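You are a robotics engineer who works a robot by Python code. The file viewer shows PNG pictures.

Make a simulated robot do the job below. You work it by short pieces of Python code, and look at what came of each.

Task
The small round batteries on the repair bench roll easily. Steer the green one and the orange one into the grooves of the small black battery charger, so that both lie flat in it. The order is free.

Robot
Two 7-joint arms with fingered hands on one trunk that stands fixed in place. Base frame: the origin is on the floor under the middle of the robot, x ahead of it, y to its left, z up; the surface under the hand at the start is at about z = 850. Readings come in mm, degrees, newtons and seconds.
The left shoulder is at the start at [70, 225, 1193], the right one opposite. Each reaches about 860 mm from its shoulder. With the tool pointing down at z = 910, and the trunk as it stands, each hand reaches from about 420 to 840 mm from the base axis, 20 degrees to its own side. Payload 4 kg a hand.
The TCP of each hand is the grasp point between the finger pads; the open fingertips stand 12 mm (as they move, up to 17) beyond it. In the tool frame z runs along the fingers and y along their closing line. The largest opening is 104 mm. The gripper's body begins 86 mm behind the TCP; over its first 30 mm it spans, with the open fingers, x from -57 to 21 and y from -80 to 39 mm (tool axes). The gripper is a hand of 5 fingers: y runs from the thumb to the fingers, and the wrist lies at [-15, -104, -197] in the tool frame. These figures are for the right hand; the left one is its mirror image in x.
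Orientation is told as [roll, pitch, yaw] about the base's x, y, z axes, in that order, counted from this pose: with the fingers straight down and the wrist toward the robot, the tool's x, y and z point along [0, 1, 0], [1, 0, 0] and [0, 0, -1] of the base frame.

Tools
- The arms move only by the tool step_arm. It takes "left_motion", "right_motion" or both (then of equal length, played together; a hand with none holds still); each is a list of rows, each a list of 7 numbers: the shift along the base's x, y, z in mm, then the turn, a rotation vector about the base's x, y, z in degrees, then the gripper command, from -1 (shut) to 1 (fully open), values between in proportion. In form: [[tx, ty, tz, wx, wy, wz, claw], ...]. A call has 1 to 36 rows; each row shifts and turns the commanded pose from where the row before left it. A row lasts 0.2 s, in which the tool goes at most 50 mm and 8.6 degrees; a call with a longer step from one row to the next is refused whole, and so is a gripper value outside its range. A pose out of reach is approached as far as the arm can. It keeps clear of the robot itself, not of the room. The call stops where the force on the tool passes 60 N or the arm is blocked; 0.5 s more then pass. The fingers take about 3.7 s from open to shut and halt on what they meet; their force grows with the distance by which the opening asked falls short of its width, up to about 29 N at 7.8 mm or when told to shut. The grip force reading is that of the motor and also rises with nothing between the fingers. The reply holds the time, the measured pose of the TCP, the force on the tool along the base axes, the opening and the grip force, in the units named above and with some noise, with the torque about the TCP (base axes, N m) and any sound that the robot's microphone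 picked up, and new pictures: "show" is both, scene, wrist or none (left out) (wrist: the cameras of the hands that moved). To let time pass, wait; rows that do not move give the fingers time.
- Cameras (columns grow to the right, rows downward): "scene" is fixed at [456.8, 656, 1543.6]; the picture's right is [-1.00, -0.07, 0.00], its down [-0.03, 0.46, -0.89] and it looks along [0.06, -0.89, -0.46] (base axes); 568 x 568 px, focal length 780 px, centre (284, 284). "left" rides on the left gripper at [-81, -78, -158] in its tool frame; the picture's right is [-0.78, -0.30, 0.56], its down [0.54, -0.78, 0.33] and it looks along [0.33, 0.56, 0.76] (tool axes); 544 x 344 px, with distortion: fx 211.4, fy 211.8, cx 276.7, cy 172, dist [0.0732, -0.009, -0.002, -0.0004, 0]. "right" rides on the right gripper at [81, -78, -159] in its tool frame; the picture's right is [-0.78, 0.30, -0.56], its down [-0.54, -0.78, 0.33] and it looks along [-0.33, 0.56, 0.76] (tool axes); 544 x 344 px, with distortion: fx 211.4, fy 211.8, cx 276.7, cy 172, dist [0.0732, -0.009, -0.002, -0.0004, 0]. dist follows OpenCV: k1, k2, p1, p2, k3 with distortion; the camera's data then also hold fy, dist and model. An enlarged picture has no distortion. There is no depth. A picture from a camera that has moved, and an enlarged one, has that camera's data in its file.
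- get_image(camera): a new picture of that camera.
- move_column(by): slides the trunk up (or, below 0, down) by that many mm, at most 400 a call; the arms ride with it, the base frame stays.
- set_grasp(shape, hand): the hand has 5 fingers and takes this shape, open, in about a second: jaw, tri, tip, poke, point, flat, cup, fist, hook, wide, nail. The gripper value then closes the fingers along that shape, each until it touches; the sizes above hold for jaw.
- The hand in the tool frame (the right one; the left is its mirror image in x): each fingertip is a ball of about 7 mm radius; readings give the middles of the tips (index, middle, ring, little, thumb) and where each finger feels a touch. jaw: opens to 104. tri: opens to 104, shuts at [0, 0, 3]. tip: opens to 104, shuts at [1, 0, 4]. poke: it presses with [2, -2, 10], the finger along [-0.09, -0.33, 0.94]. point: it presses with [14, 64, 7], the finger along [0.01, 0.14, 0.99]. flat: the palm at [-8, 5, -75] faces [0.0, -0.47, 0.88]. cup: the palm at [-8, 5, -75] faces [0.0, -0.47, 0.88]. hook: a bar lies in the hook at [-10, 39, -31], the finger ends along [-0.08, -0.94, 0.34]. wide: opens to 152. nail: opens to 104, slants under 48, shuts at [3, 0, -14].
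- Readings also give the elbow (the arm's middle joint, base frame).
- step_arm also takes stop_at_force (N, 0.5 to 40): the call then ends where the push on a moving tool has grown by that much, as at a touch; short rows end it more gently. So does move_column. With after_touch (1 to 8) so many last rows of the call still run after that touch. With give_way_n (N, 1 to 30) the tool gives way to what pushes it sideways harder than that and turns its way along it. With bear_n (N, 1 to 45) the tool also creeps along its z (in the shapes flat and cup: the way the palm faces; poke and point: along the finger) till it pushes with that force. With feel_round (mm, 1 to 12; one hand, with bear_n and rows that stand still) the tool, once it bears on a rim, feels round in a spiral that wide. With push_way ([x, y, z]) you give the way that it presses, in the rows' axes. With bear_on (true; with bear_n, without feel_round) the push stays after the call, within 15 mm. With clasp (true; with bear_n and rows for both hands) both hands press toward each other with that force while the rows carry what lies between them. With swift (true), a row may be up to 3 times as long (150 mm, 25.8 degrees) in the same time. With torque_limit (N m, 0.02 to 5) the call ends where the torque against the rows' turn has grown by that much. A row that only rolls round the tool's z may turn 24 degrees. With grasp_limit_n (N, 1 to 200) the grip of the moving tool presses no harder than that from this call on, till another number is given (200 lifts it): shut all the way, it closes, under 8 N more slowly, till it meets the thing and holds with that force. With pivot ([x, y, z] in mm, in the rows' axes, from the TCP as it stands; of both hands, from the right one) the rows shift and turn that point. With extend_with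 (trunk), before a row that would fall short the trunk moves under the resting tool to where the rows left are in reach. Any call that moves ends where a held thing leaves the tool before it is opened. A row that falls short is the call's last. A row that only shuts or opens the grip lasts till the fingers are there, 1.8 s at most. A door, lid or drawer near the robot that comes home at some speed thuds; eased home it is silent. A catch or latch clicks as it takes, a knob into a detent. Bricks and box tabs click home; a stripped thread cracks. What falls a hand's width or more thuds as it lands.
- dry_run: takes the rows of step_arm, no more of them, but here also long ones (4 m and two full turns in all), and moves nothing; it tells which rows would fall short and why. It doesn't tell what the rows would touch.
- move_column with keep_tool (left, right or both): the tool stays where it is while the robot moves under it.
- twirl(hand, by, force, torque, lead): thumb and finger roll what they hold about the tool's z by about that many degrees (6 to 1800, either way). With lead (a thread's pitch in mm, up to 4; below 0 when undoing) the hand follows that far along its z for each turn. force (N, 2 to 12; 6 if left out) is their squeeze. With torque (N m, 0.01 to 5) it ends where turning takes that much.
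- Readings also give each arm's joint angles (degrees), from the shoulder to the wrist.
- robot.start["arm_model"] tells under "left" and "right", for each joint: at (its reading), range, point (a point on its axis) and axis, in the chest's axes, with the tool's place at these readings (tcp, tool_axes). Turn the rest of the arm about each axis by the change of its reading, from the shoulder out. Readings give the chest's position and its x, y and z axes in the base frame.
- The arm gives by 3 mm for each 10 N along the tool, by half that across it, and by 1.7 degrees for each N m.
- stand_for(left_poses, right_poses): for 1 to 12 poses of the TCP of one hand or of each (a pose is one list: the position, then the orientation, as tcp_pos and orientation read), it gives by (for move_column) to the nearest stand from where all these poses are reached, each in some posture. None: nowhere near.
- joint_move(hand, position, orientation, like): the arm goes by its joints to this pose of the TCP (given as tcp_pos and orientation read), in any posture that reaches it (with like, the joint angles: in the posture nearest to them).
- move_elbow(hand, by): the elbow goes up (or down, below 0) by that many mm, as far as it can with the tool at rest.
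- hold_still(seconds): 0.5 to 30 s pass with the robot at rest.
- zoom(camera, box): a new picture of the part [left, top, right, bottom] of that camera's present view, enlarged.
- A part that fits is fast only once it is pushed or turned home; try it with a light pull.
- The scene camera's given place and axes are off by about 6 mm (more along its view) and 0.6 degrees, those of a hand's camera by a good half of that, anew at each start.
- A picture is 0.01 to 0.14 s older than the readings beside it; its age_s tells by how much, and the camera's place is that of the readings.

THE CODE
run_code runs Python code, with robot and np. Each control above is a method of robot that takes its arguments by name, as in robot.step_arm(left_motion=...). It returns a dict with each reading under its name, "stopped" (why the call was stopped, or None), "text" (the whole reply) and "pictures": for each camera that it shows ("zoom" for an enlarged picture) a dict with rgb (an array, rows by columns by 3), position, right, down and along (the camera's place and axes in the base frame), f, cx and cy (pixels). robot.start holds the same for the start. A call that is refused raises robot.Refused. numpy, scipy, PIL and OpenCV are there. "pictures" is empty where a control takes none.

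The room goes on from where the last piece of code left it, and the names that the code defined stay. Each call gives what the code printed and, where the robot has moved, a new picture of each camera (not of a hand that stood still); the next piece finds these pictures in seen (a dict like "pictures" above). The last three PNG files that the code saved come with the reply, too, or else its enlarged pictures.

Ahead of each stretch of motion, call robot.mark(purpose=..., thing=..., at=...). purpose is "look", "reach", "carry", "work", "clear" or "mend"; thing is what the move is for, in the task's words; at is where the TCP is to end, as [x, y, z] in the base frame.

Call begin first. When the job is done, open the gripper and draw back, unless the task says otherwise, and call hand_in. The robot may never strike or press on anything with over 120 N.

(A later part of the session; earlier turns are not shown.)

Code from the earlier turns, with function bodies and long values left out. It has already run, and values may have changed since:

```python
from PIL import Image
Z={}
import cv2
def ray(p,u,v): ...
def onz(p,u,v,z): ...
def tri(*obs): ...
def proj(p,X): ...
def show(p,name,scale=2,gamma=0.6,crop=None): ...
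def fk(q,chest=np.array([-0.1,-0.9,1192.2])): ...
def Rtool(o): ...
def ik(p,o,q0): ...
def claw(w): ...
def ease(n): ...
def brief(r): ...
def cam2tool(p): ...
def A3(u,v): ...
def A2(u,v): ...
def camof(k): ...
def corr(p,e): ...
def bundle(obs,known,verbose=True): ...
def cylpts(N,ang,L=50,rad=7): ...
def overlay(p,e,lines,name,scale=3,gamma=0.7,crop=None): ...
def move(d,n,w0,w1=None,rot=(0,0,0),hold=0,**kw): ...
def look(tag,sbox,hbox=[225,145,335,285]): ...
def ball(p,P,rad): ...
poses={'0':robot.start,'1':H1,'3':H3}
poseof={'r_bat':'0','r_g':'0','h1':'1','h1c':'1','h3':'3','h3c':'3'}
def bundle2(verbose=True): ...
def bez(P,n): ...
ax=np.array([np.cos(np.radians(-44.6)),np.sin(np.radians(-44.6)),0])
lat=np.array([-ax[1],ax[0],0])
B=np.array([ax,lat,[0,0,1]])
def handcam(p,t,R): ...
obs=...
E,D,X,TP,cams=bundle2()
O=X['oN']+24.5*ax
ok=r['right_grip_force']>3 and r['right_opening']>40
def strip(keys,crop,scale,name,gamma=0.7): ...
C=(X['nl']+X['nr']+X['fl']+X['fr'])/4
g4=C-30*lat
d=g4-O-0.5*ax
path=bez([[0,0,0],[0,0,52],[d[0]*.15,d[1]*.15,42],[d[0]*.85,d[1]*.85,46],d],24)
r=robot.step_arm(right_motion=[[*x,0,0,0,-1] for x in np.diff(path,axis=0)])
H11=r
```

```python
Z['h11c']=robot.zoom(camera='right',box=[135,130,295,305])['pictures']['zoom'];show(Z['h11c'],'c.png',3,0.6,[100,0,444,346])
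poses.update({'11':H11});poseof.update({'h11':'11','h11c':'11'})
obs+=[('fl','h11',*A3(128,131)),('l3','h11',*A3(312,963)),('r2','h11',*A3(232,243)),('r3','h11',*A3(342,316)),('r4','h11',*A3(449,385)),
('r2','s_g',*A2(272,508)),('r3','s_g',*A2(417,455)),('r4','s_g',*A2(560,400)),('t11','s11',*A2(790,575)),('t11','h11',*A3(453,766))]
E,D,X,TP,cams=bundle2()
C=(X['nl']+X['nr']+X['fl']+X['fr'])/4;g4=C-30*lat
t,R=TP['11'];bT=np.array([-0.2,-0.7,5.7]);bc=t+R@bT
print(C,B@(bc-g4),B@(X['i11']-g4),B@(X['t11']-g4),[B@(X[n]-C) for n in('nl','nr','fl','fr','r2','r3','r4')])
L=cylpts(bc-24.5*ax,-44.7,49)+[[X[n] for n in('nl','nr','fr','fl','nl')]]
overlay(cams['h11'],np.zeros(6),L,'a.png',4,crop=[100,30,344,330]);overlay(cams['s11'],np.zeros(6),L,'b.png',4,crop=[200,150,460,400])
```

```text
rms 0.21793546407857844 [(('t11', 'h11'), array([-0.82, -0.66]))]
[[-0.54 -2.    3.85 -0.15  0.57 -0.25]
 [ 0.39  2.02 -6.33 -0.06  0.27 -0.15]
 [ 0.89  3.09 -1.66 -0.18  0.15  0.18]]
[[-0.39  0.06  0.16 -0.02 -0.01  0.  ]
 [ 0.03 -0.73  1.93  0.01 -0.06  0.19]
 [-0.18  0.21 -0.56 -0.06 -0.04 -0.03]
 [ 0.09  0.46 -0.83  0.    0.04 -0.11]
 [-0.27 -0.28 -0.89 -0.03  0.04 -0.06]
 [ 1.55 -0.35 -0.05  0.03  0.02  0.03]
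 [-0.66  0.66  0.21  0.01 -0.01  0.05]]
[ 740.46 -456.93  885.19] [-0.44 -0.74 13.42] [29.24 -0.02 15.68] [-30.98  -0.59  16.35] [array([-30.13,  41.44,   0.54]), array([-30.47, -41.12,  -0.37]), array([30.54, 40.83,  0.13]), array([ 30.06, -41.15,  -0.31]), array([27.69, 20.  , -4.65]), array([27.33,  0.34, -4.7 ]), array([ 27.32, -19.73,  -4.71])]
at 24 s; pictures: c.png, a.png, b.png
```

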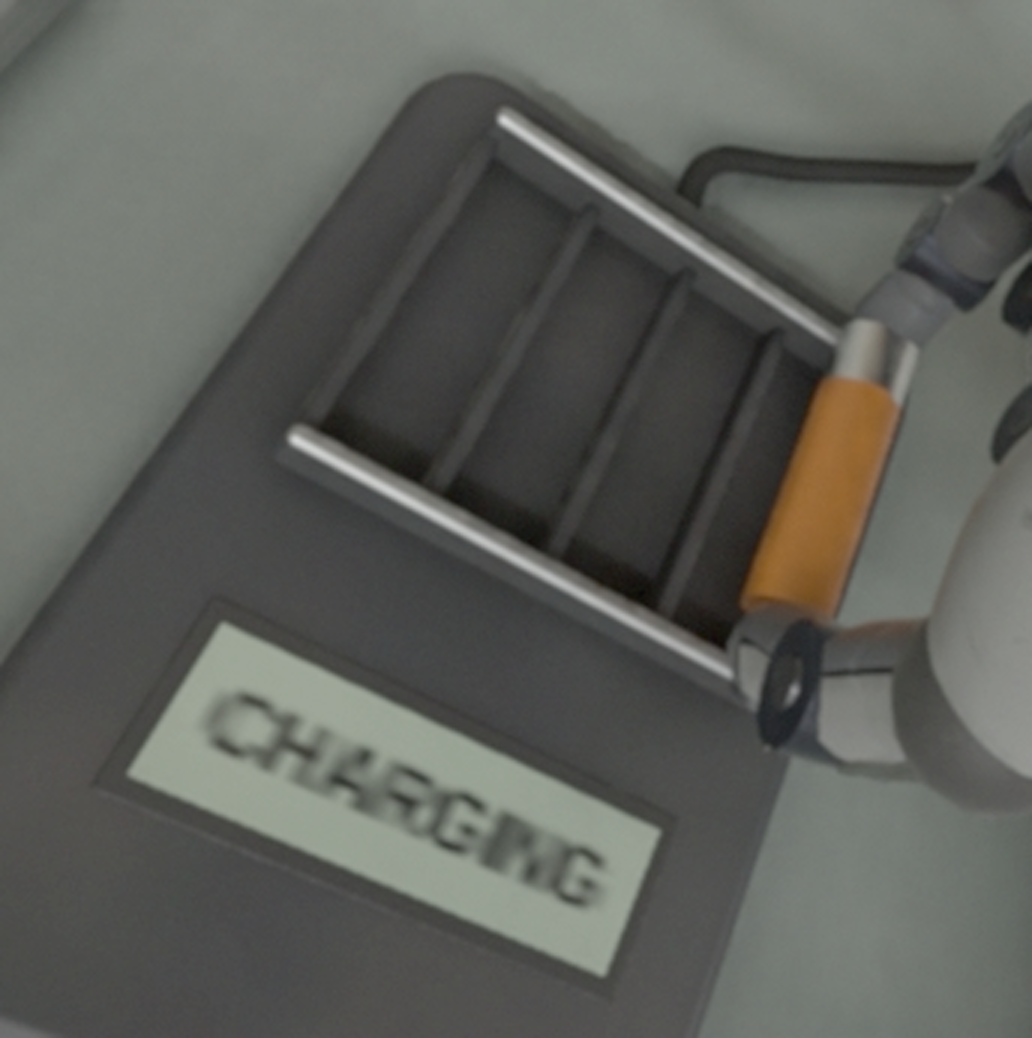

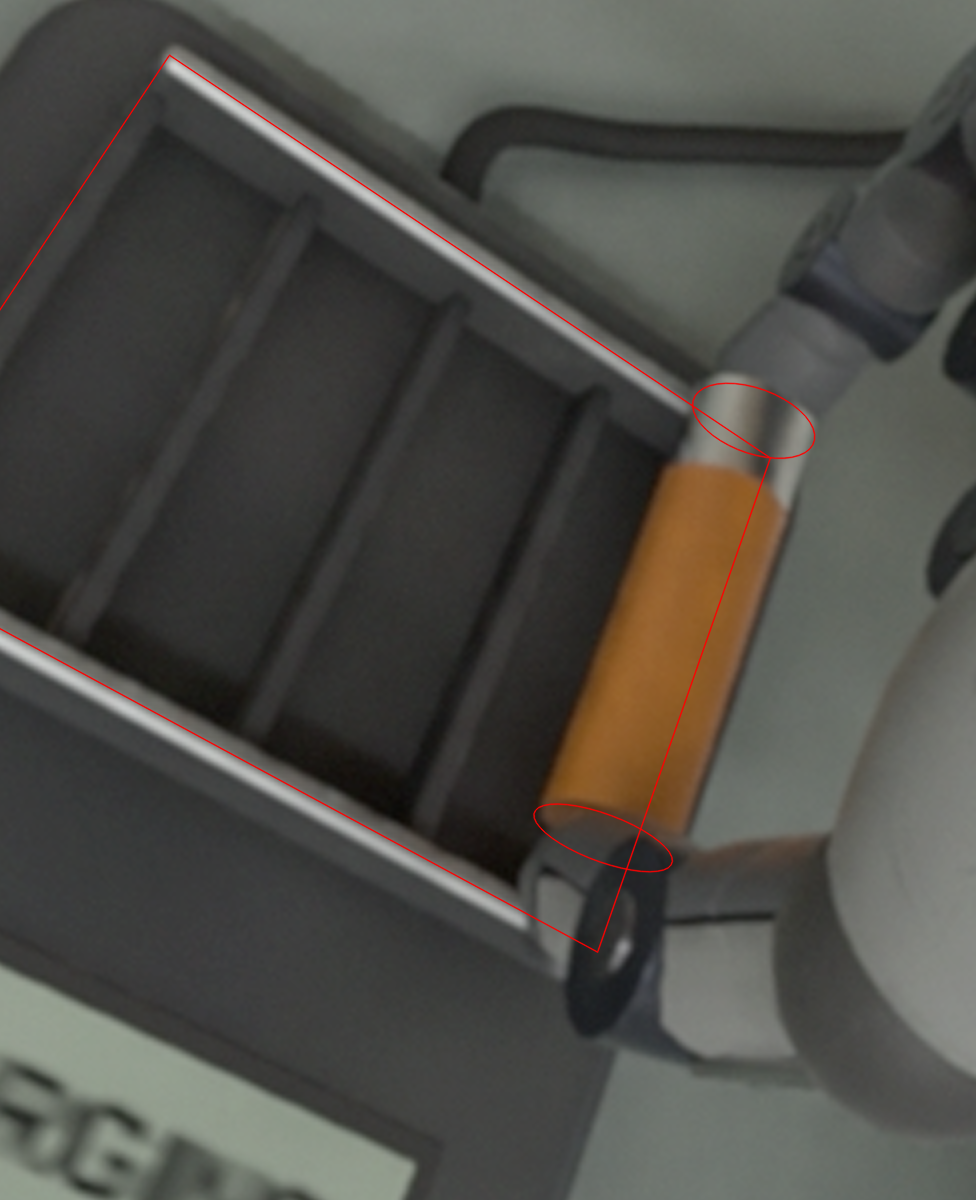

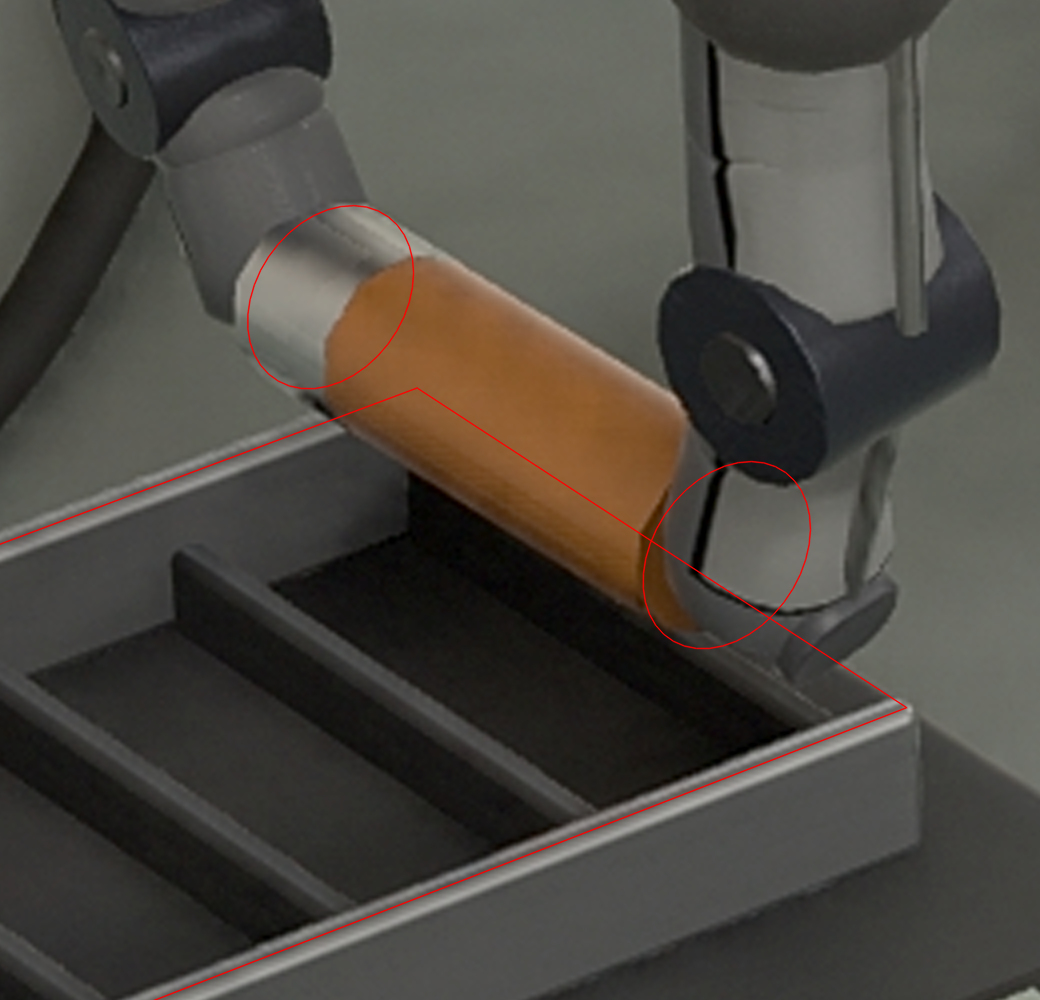

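```python
robot.mark(purpose='carry',thing='orange battery',at=[719.4,-478.2,895])
c=-1.2*ax+0.9*lat
dz=[1.5,3,2.5,1.2,1,1,1]
rows=[[*((c/2 if i<2 else 0*ax)+np.array([0,0,-z])),0,0,0,-1] for i,z in enumerate(dz)]
r=robot.step_arm(right_motion=rows,stop_at_force=1.5);brief(r);H12=r
t,R=look('12',[110,265,205,360],[205,130,335,280])
```

```text
stopped stopped in row 7 (right hand): the force on the tool changed by as much as was asked; the commanded pose now lies on the row's line, as far along as the tool got
time_s 25.9
right_tcp_pos [720.4, -477.6, 897.6]
right_orientation [0.4, -0.8, -44.5]
right_wrist_force [-0.2, -0.7, 1.1]
right_torque [0.03, 0.0, 0.01]
right_opening 45.0
right_grip_force 4.5
right_shape tip
right_fingertips [[0.4, 29.0, 3.8], [-9.1, -2.2, -57.4], [-25.4, -5.2, -64.0], [-37.2, -6.6, -69.5], [-1.3, -31.1, 2.7]]
right_touch [[0.2, 26.1, 5.6], None, None, None, [-1.1, -25.6, 3.3]]
right_joint angles [59.6, 32.6, -33.3, 47.8, 18.7, -70.4, 46.2]
right_elbow [325.2, -394.2, 1065.2]
chest position [0.5, -0.2, 1194.1]
tcp [ 719.76 -477.91  896.54] [  0.37  -0.79 -44.47]
at 26 s; pictures: scene, right, a.png, b.png
```

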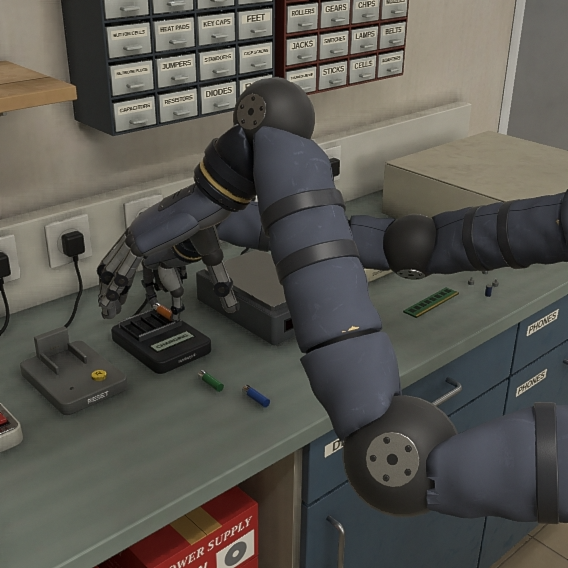

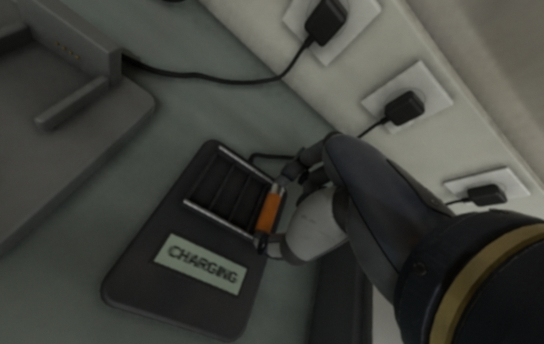

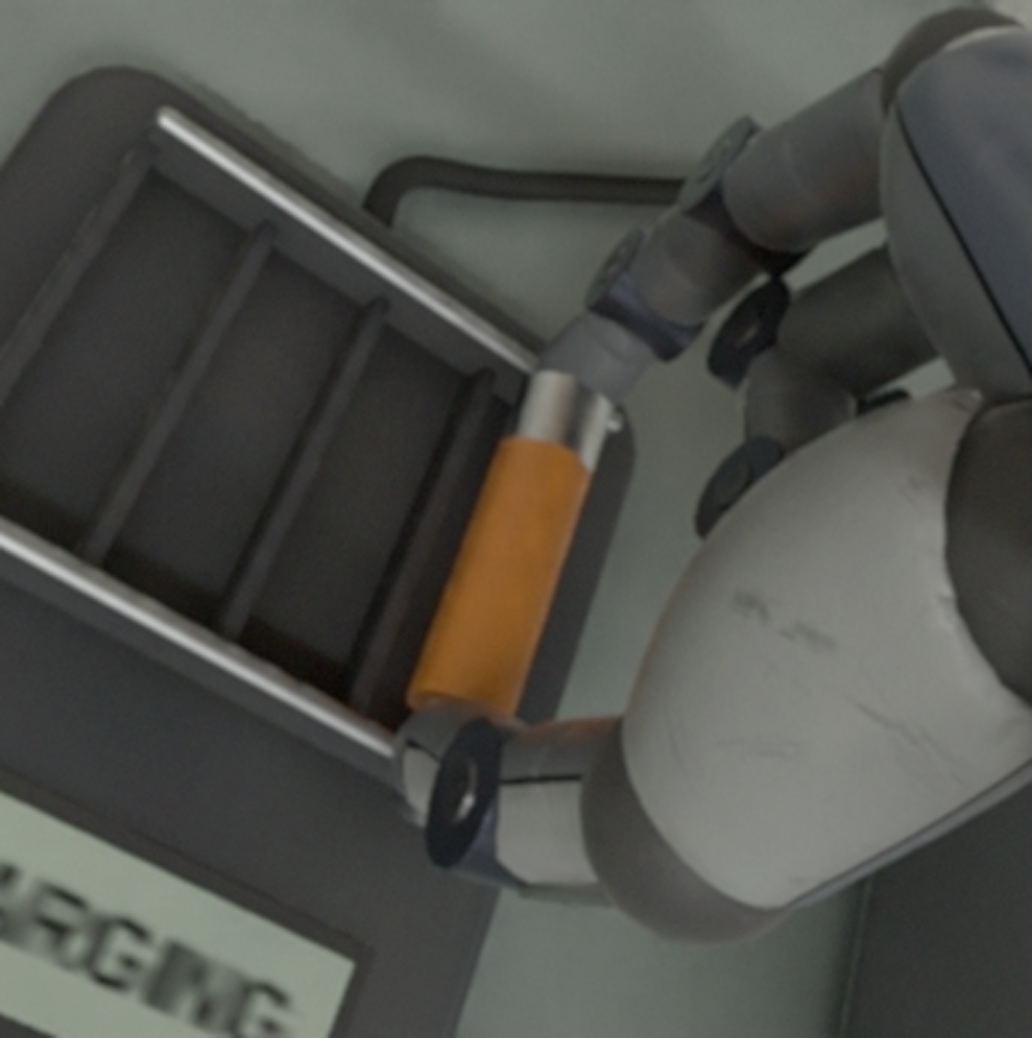

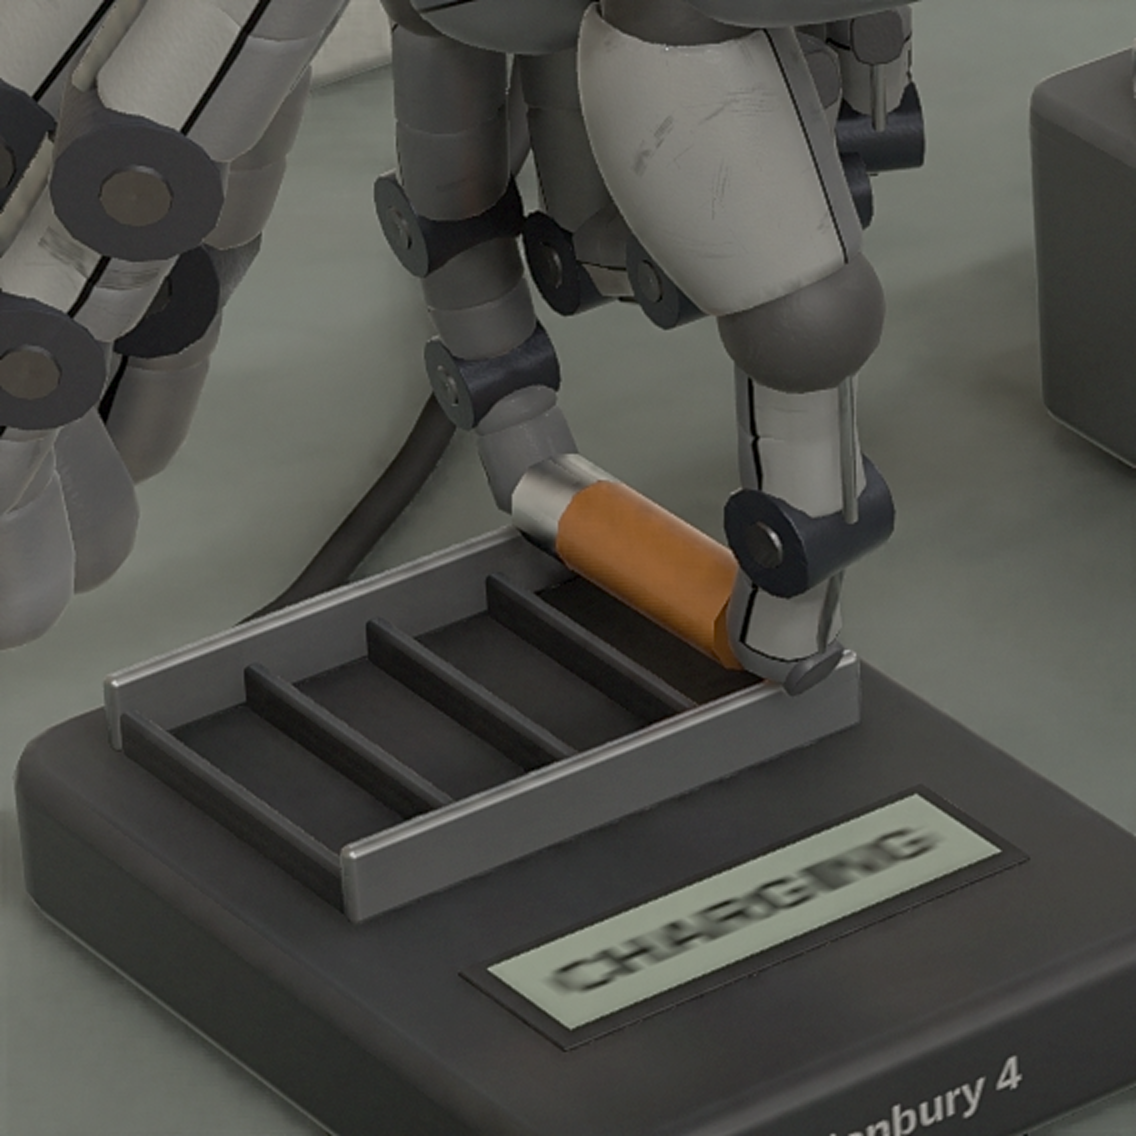

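```python
poses.update({'12':H12});poseof.update({'h12':'12'})
obs=[o for o in obs if o[:2]!=('t11','h11')]
obs+=[('fl','h11c',*A3(501,114)),('nl','h11c',*A3(294,432)),('l1','h11c',*A3(223,620)),('l2','h11c',*A3(124,775)),('l3','h11c',*A3(663,829)),
('fl','h12',*A3(163,114)),('l3','h12',*A3(354,964)),('r2','h12',*A3(267,228)),('r3','h12',*A3(379,302)),('r4','h12',*A3(485,373)),('fr','h12',*A3(618,422)),('t12','s12',*A2(786,630))]
E,D,X,TP,cams=bundle2(False)
C=(X['nl']+X['nr']+X['fl']+X['fr'])/4;g4=C-30*lat
bT=np.array([-0.2,0,5.2])
for k in('11','12'):
    t,R=TP[k];bc=t+R@bT;print(B@(bc-g4),B@(X['i'+k]-g4),B@(X['t'+k]-g4))
L=cylpts(bc-24.5*ax,-44.7,49)+[[X[n] for n in('nl','nr','fr','fl','nl')]]
overlay(cams['h12'],np.zeros(6),L,'a.png',4,crop=[100,30,344,330]);overlay(cams['s12'],np.zeros(6),L,'b.png',4,crop=[200,150,460,400])
```

```text
rms 0.1978965543695783 []
[ 0.   -0.46 14.15] [28.98  0.22 15.91] [-31.23  -0.27  16.57]
[-0.66  1.61  6.54] [28.32  2.27  8.35] [-31.79   0.42   8.61]
at 26 s; pictures: a.png, b.png
```

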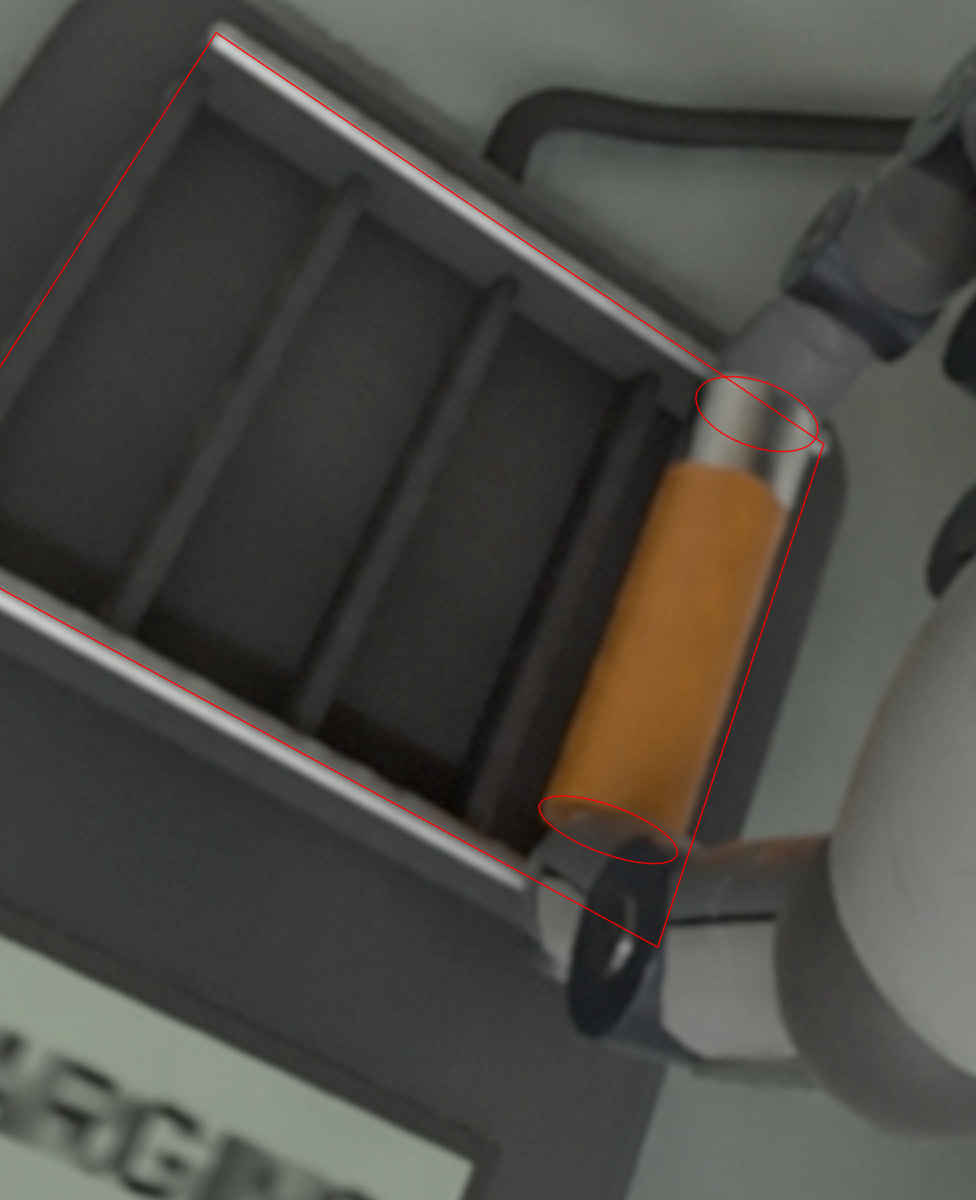

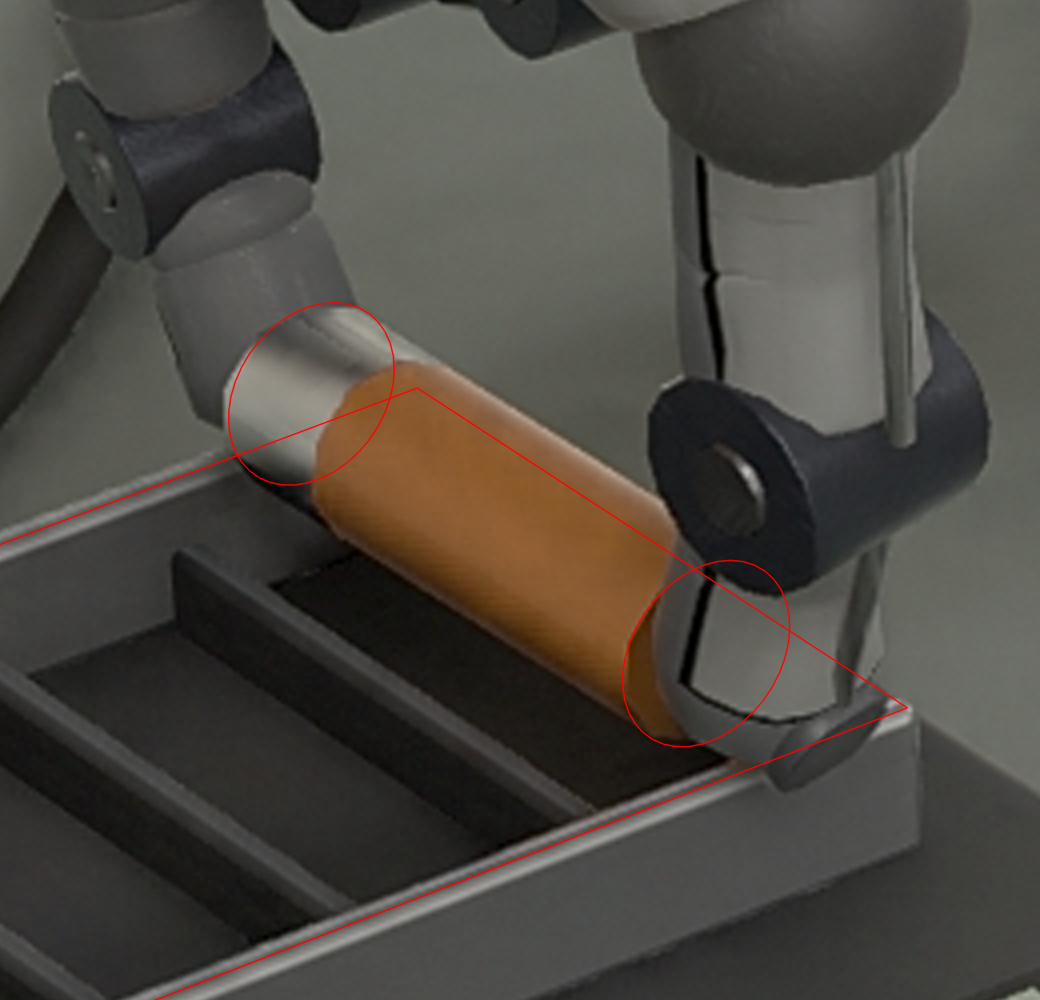

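```python
r=robot.step_arm(right_motion=[[*(-1.3*lat+np.array([0,0,0.2])),0,0,0,-1]])
robot.mark(purpose='clear',thing='orange battery',at=[719.5,-478.5,898])
r=robot.step_arm(right_motion=[[0,0,0,0,0,0,claw(60)]]);brief(r);H13=r
print([k for k in r if not k.startswith(('left','right'))])
t,R=look('13',[110,265,205,360],[205,130,335,280])
```

```text
stopped None
time_s 27.9
right_tcp_pos [718.5, -478.5, 897.0]
right_orientation [0.2, -0.7, -44.4]
right_wrist_force [-0.1, 0.1, -0.5]
right_mean force [0.06, -0.07, 0.38]
right_torque [-0.01, 0.0, 0.01]
right_opening 61.1
right_grip_force 0.1
right_shape tip
right_fingertips [[-0.5, 36.8, 3.7], [-9.2, -3.2, -48.4], [-25.0, -6.4, -57.9], [-36.4, -7.4, -63.1], [-0.3, -38.5, 2.5]]
right_joint angles [59.3, 32.8, -33.2, 48.3, 18.9, -70.6, 46.2]
right_elbow [322.4, -394.7, 1064.4]
chest position [0.7, -0.2, 1194.1]
['stopped', 'text', 'time_s', 'trunk travel left (down, up)', 'chest position', 'chest axes', 'pictures']
tcp [ 719.46 -478.96  896.42] [  0.36  -0.76 -44.44]
at 28 s; pictures: scene, right, a.png, b.png
```

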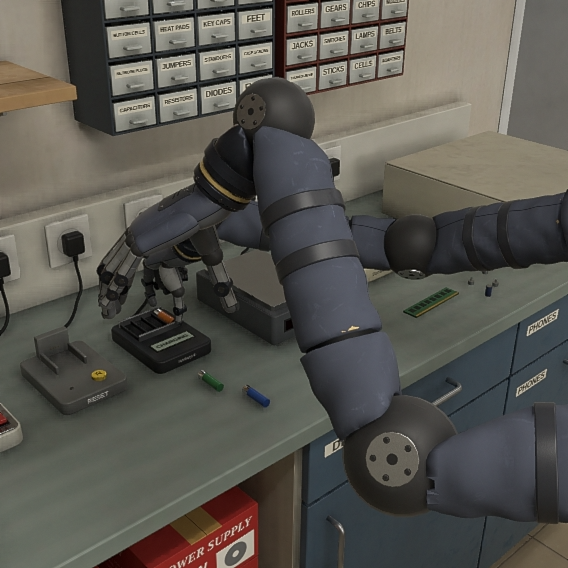

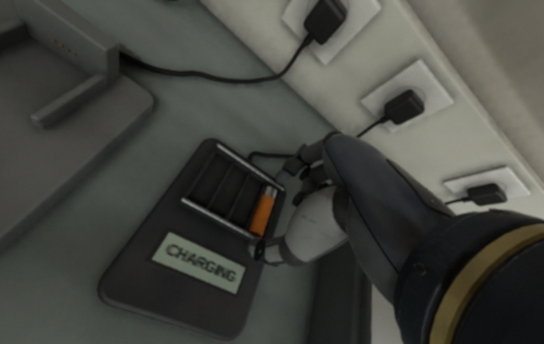

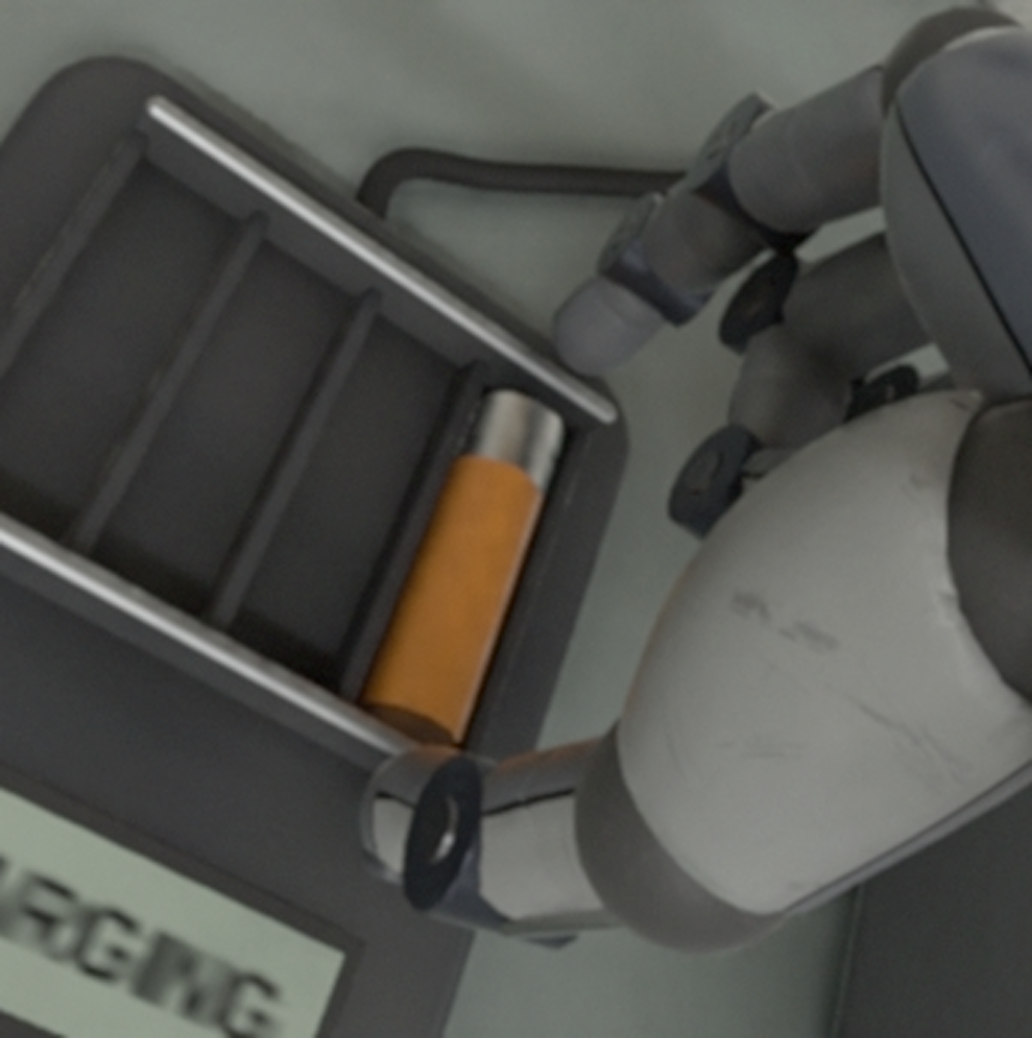

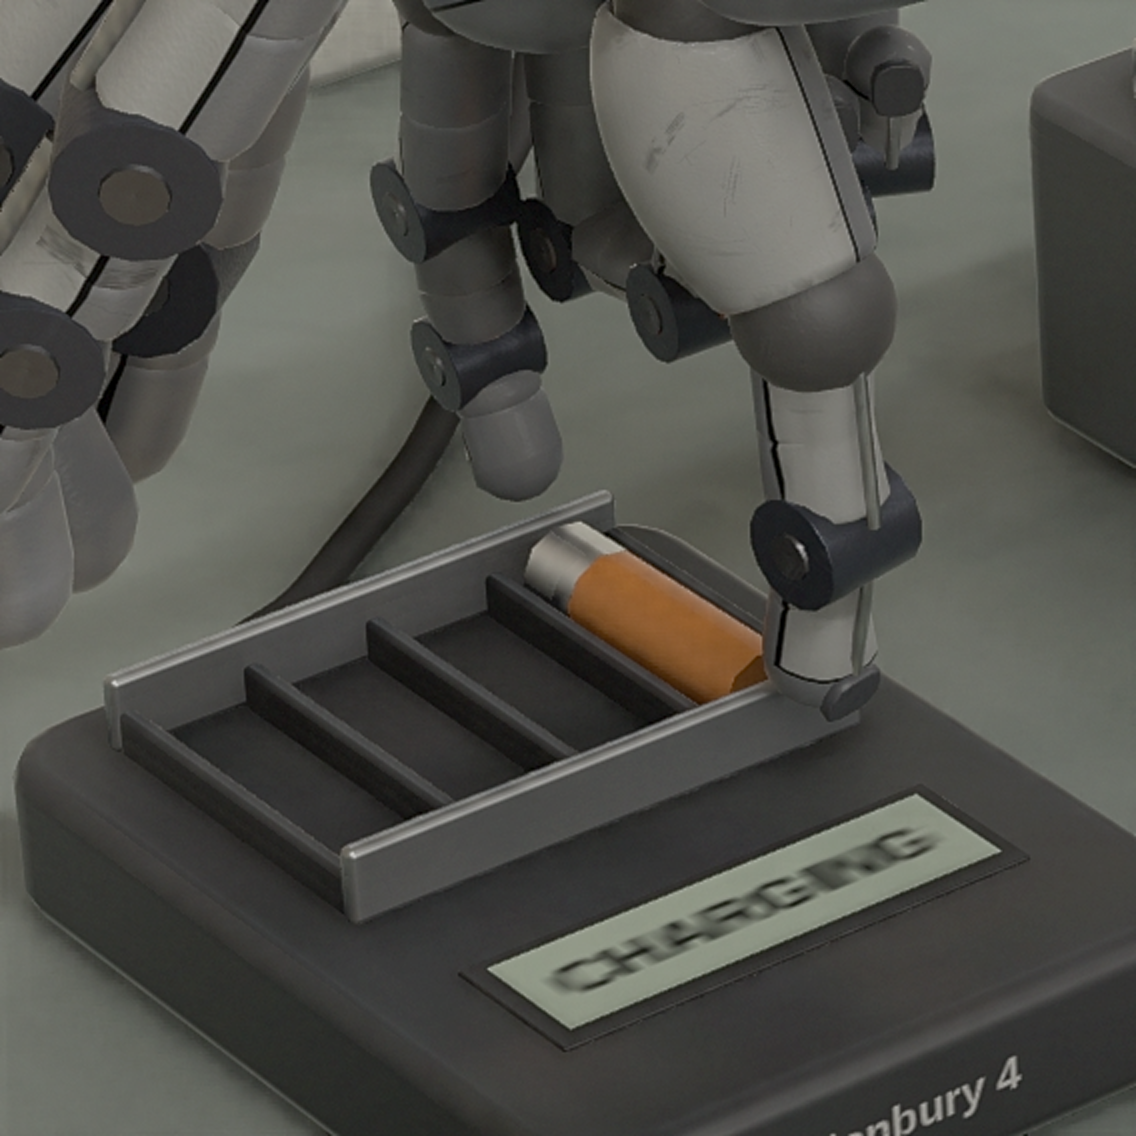

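```python
ax2=np.array([np.cos(np.radians(-45.3)),np.sin(np.radians(-45.3)),0]);lat2=np.array([-ax2[1],ax2[0],0]);B2=np.array([ax2,lat2,[0,0,1]])
g2N=onz(cams['s5b'],*A2(481.5,632.5),X['oN'][2]);print(g2N,X['g2N'])
G2=(g2N+X['g2N'])/2+24.5*ax2
cur=TP['12'][0]-1.3*lat;tgt=G2+0.6*ax2-0.2*lat2;tgt[2]=882;d=tgt-cur;print(cur,tgt)
n=13;path=bez([[0,0,0],[0,0,38],[d[0]*.5,d[1]*.5,25],[d[0],d[1],28],d],n);s=np.diff(ease(n));print(path@B.T)
robot.mark(purpose='mend',thing='green battery',at=[float(tgt[0]),float(tgt[1]),862.5])
r=robot.step_arm(right_motion=[[*x,0,0,-0.7*s[i],claw(60)] for i,x in enumerate(np.diff(path,axis=0))]);brief(r);H14=r
t,R=look('14',[160,315,255,410],[215,120,335,285])
Z['h14c']=robot.zoom(camera='right',box=[240,45,350,165])['pictures']['zoom'];show(Z['h14c'],'c.png',3,0.6,[100,0,444,346])
```

```text
[ 605.22 -313.17  857.57] [ 605.29 -313.34  857.14]
[ 719.36 -477.85  896.94] [ 622.77 -331.24  882.  ]
[[   0.      0.      0.  ]
 [  -0.21    0.04    2.95]
 [  -3.51    0.75   10.87]
 [ -14.54    3.1    18.81]
 [ -31.87    6.79   23.5 ]
 [ -53.03   11.29   25.5 ]
 [ -76.33   16.25   25.45]
 [-100.27   21.35   23.65]
 [-123.31   26.26   20.1 ]
 [-143.84   30.63   14.53]
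 [-159.91   34.05    6.43]
 [-169.08   36.     -3.72]
 [-171.56   36.53  -11.99]
 [-171.72   36.57  -14.94]]
stopped None
time_s 31.0
right_tcp_pos [620.8, -331.7, 883.1]
right_orientation [-0.1, -0.7, -45.1]
right_wrist_force [0.7, -0.9, -0.1]
right_torque [0.01, -0.03, 0.01]
right_opening 61.4
right_grip_force 0.0
right_shape tip
right_fingertips [[-0.5, 36.8, 3.7], [-9.0, -3.7, -46.7], [-25.0, -7.1, -54.8], [-36.4, -8.2, -62.2], [-0.3, -38.5, 2.5]]
right_joint angles [41.9, 34.5, -35.1, 90.0, 13.5, -95.0, 67.4]
right_elbow [266.7, -400.8, 994.9]
chest position [0.6, -0.1, 1193.7]
tcp [ 622.81 -334.04  881.64] [  0.03  -0.87 -45.09]
at 31 s; pictures: scene, right, a.png, b.png, c.png
```

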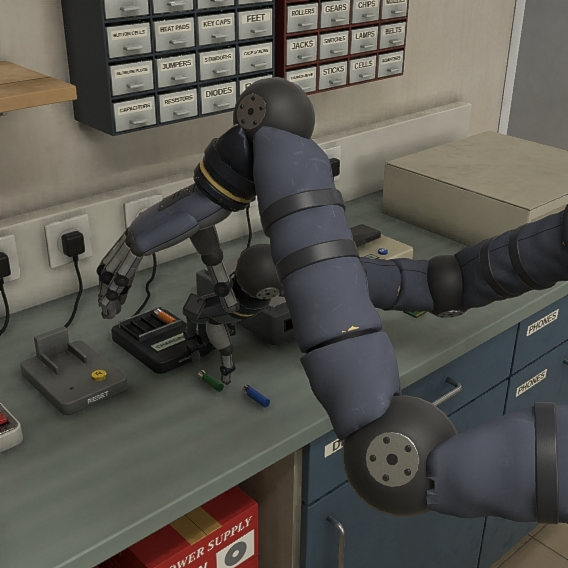

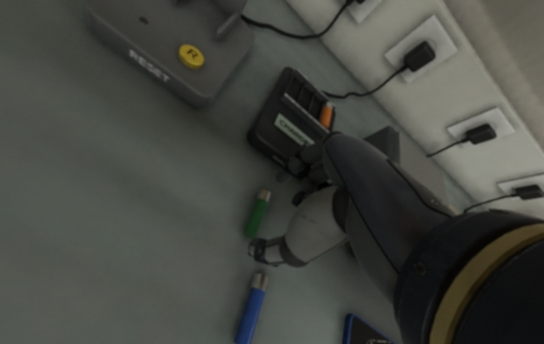

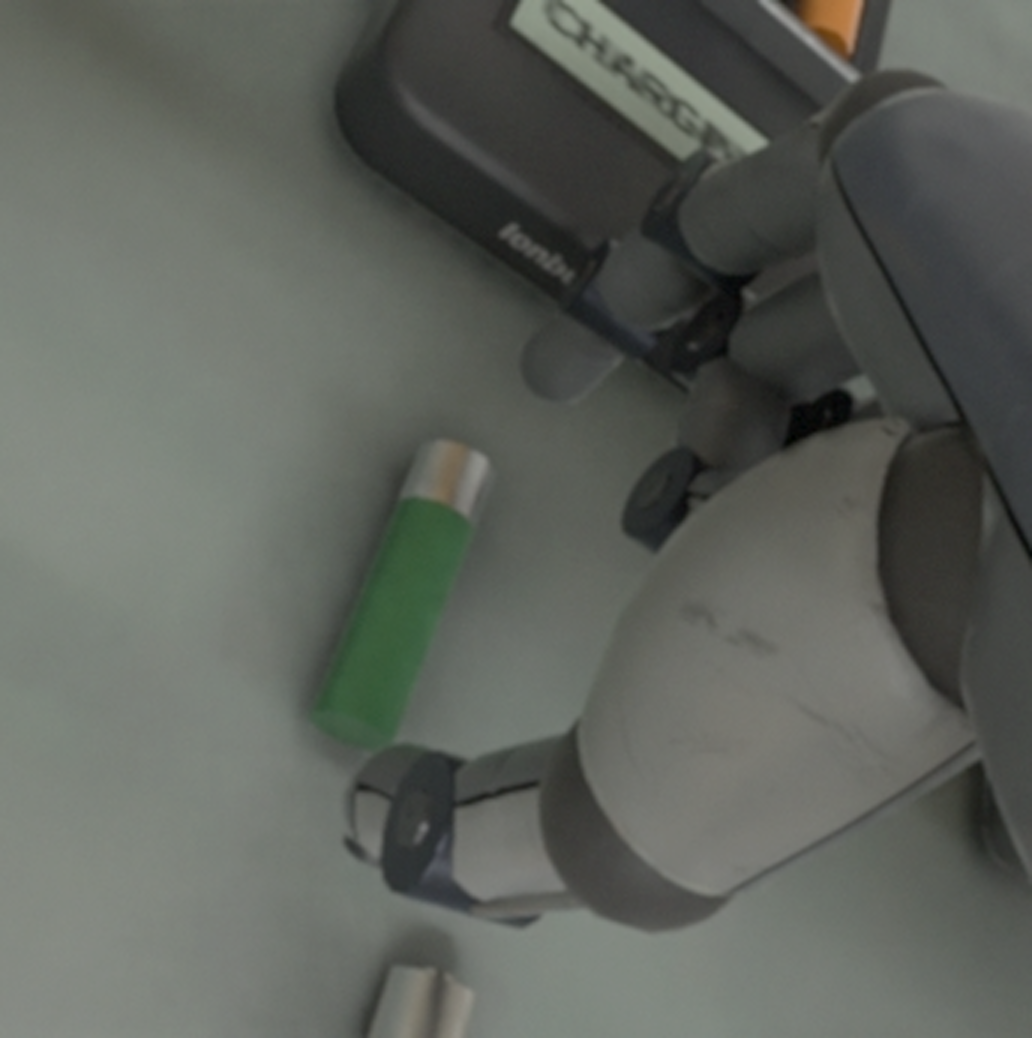

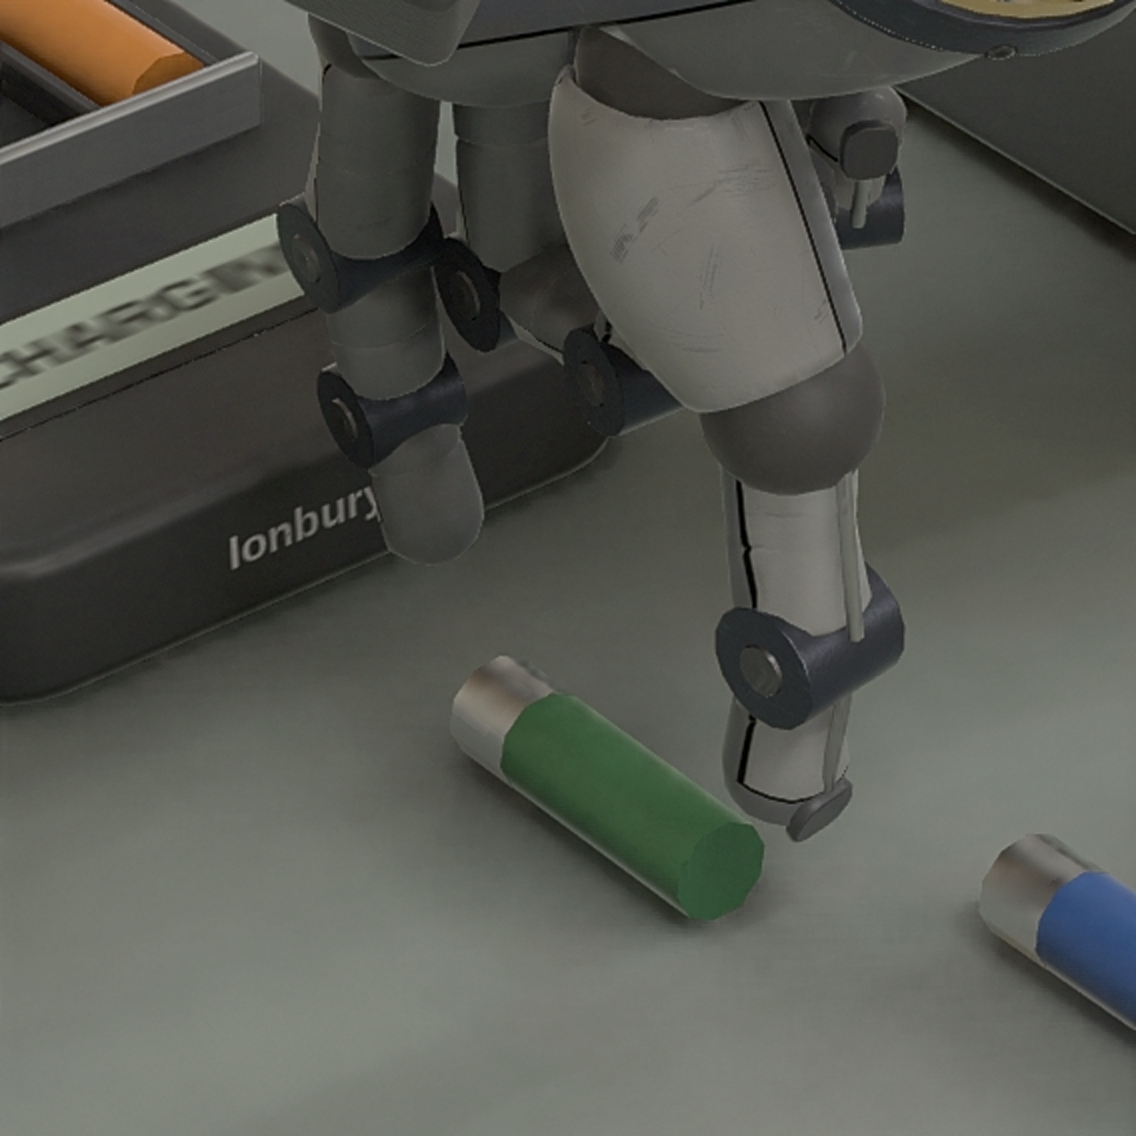

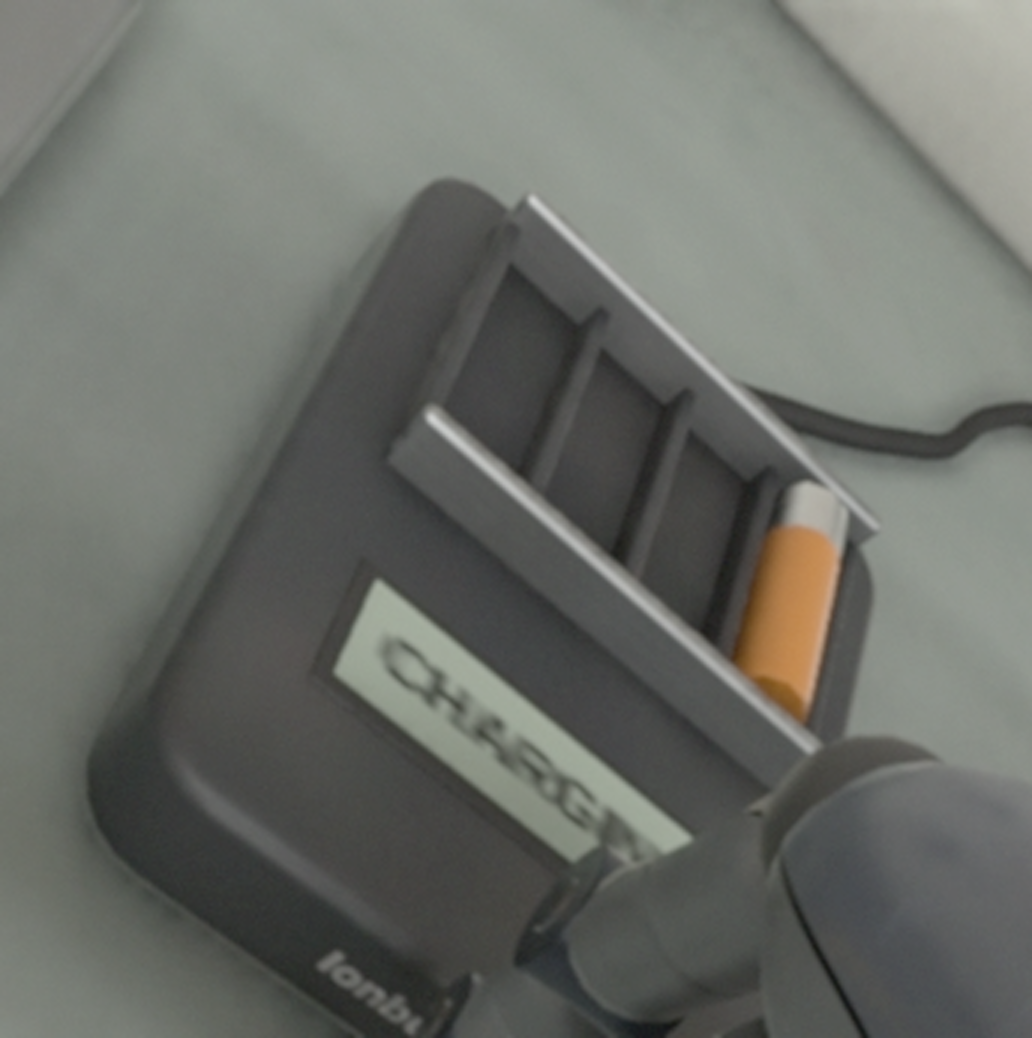

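```python
poses.update({'14':H14});poseof.update({'h14':'14','h14c':'14'})
obs+=[('g2N','h14',*A3(353,730)),('g2N','s14',*A2(720.5,871.5)),('i14','h14',*A3(559,361)),('t14','h14',*A3(404,805)),('i14','s14',*A2(433,515)),('t14','s14',*A2(787,763)),
('nl','h14c',*A3(431,408)),('fl','h14c',*A3(531,198)),('fr','h14c',*A3(878,527)),('l1','h14c',*A3(377,577)),('l2','h14c',*A3(332,672))]
E,D,X,TP,cams=bundle2(False)
G2=X['g2N']+24.5*ax2;oi,ot=B2@(X['i14']-G2),B2@(X['t14']-G2);print(oi,ot,X['g2N'],X['oN'])
m=(oi+ot)/2;c=(0.2-m[0])*ax2+(-0.4-m[1])*lat2;print(c)
if np.linalg.norm(c)<3:
    H=m[2]-2.0
    dz=list(np.array([3,5,5,3])*(H-2.2)/16)+[1.5,1,1,1,1,1,1]
    rows=[[*((c/3 if i<3 else 0*ax)+np.array([0,0,-z])),0,0,0,claw(60)] for i,z in enumerate(dz)]
    r=robot.step_arm(right_motion=rows,stop_at_force=2);brief(r);H15=r
    t,R=look('15',[160,325,255,420])
    strip(['h3','h7','h15'],[185,60,305,275],4,'c.png')
```

```text
rms 0.19898728661389944 []
[37.46 -1.14 22.91] [-37.85  -1.22  23.06] [ 605.02 -313.26  857.35] [ 549.66 -261.49  857.63]
[0.83 0.27 0.  ]
stopped stopped in row 8 (right hand): the force on the tool changed by as much as was asked; the commanded pose now lies on the row's line, as far along as the tool got
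time_s 33.1
right_tcp_pos [624.2, -330.8, 862.3]
right_orientation [0.0, -0.7, -45.0]
right_wrist_force [0.7, 0.1, -0.8]
right_torque [0.04, -0.04, 0.02]
right_opening 61.4
right_grip_force 0.0
right_shape tip
right_fingertips [[-0.5, 36.8, 3.7], [-9.0, -3.7, -46.7], [-25.0, -7.1, -54.8], [-36.4, -8.2, -62.2], [-0.3, -38.5, 2.5]]
right_touch [None, None, None, None, [4.2, -42.7, 12.1]]
right_joint angles [40.4, 33.8, -35.5, 88.2, 12.3, -92.4, 68.2]
right_elbow [264.2, -397.8, 988.4]
chest position [0.6, -0.1, 1193.7]
tcp [ 623.33 -333.8   861.28] [  0.16  -0.88 -45.07]
at 33 s; pictures: scene, right, a.png, b.png, c.png
```

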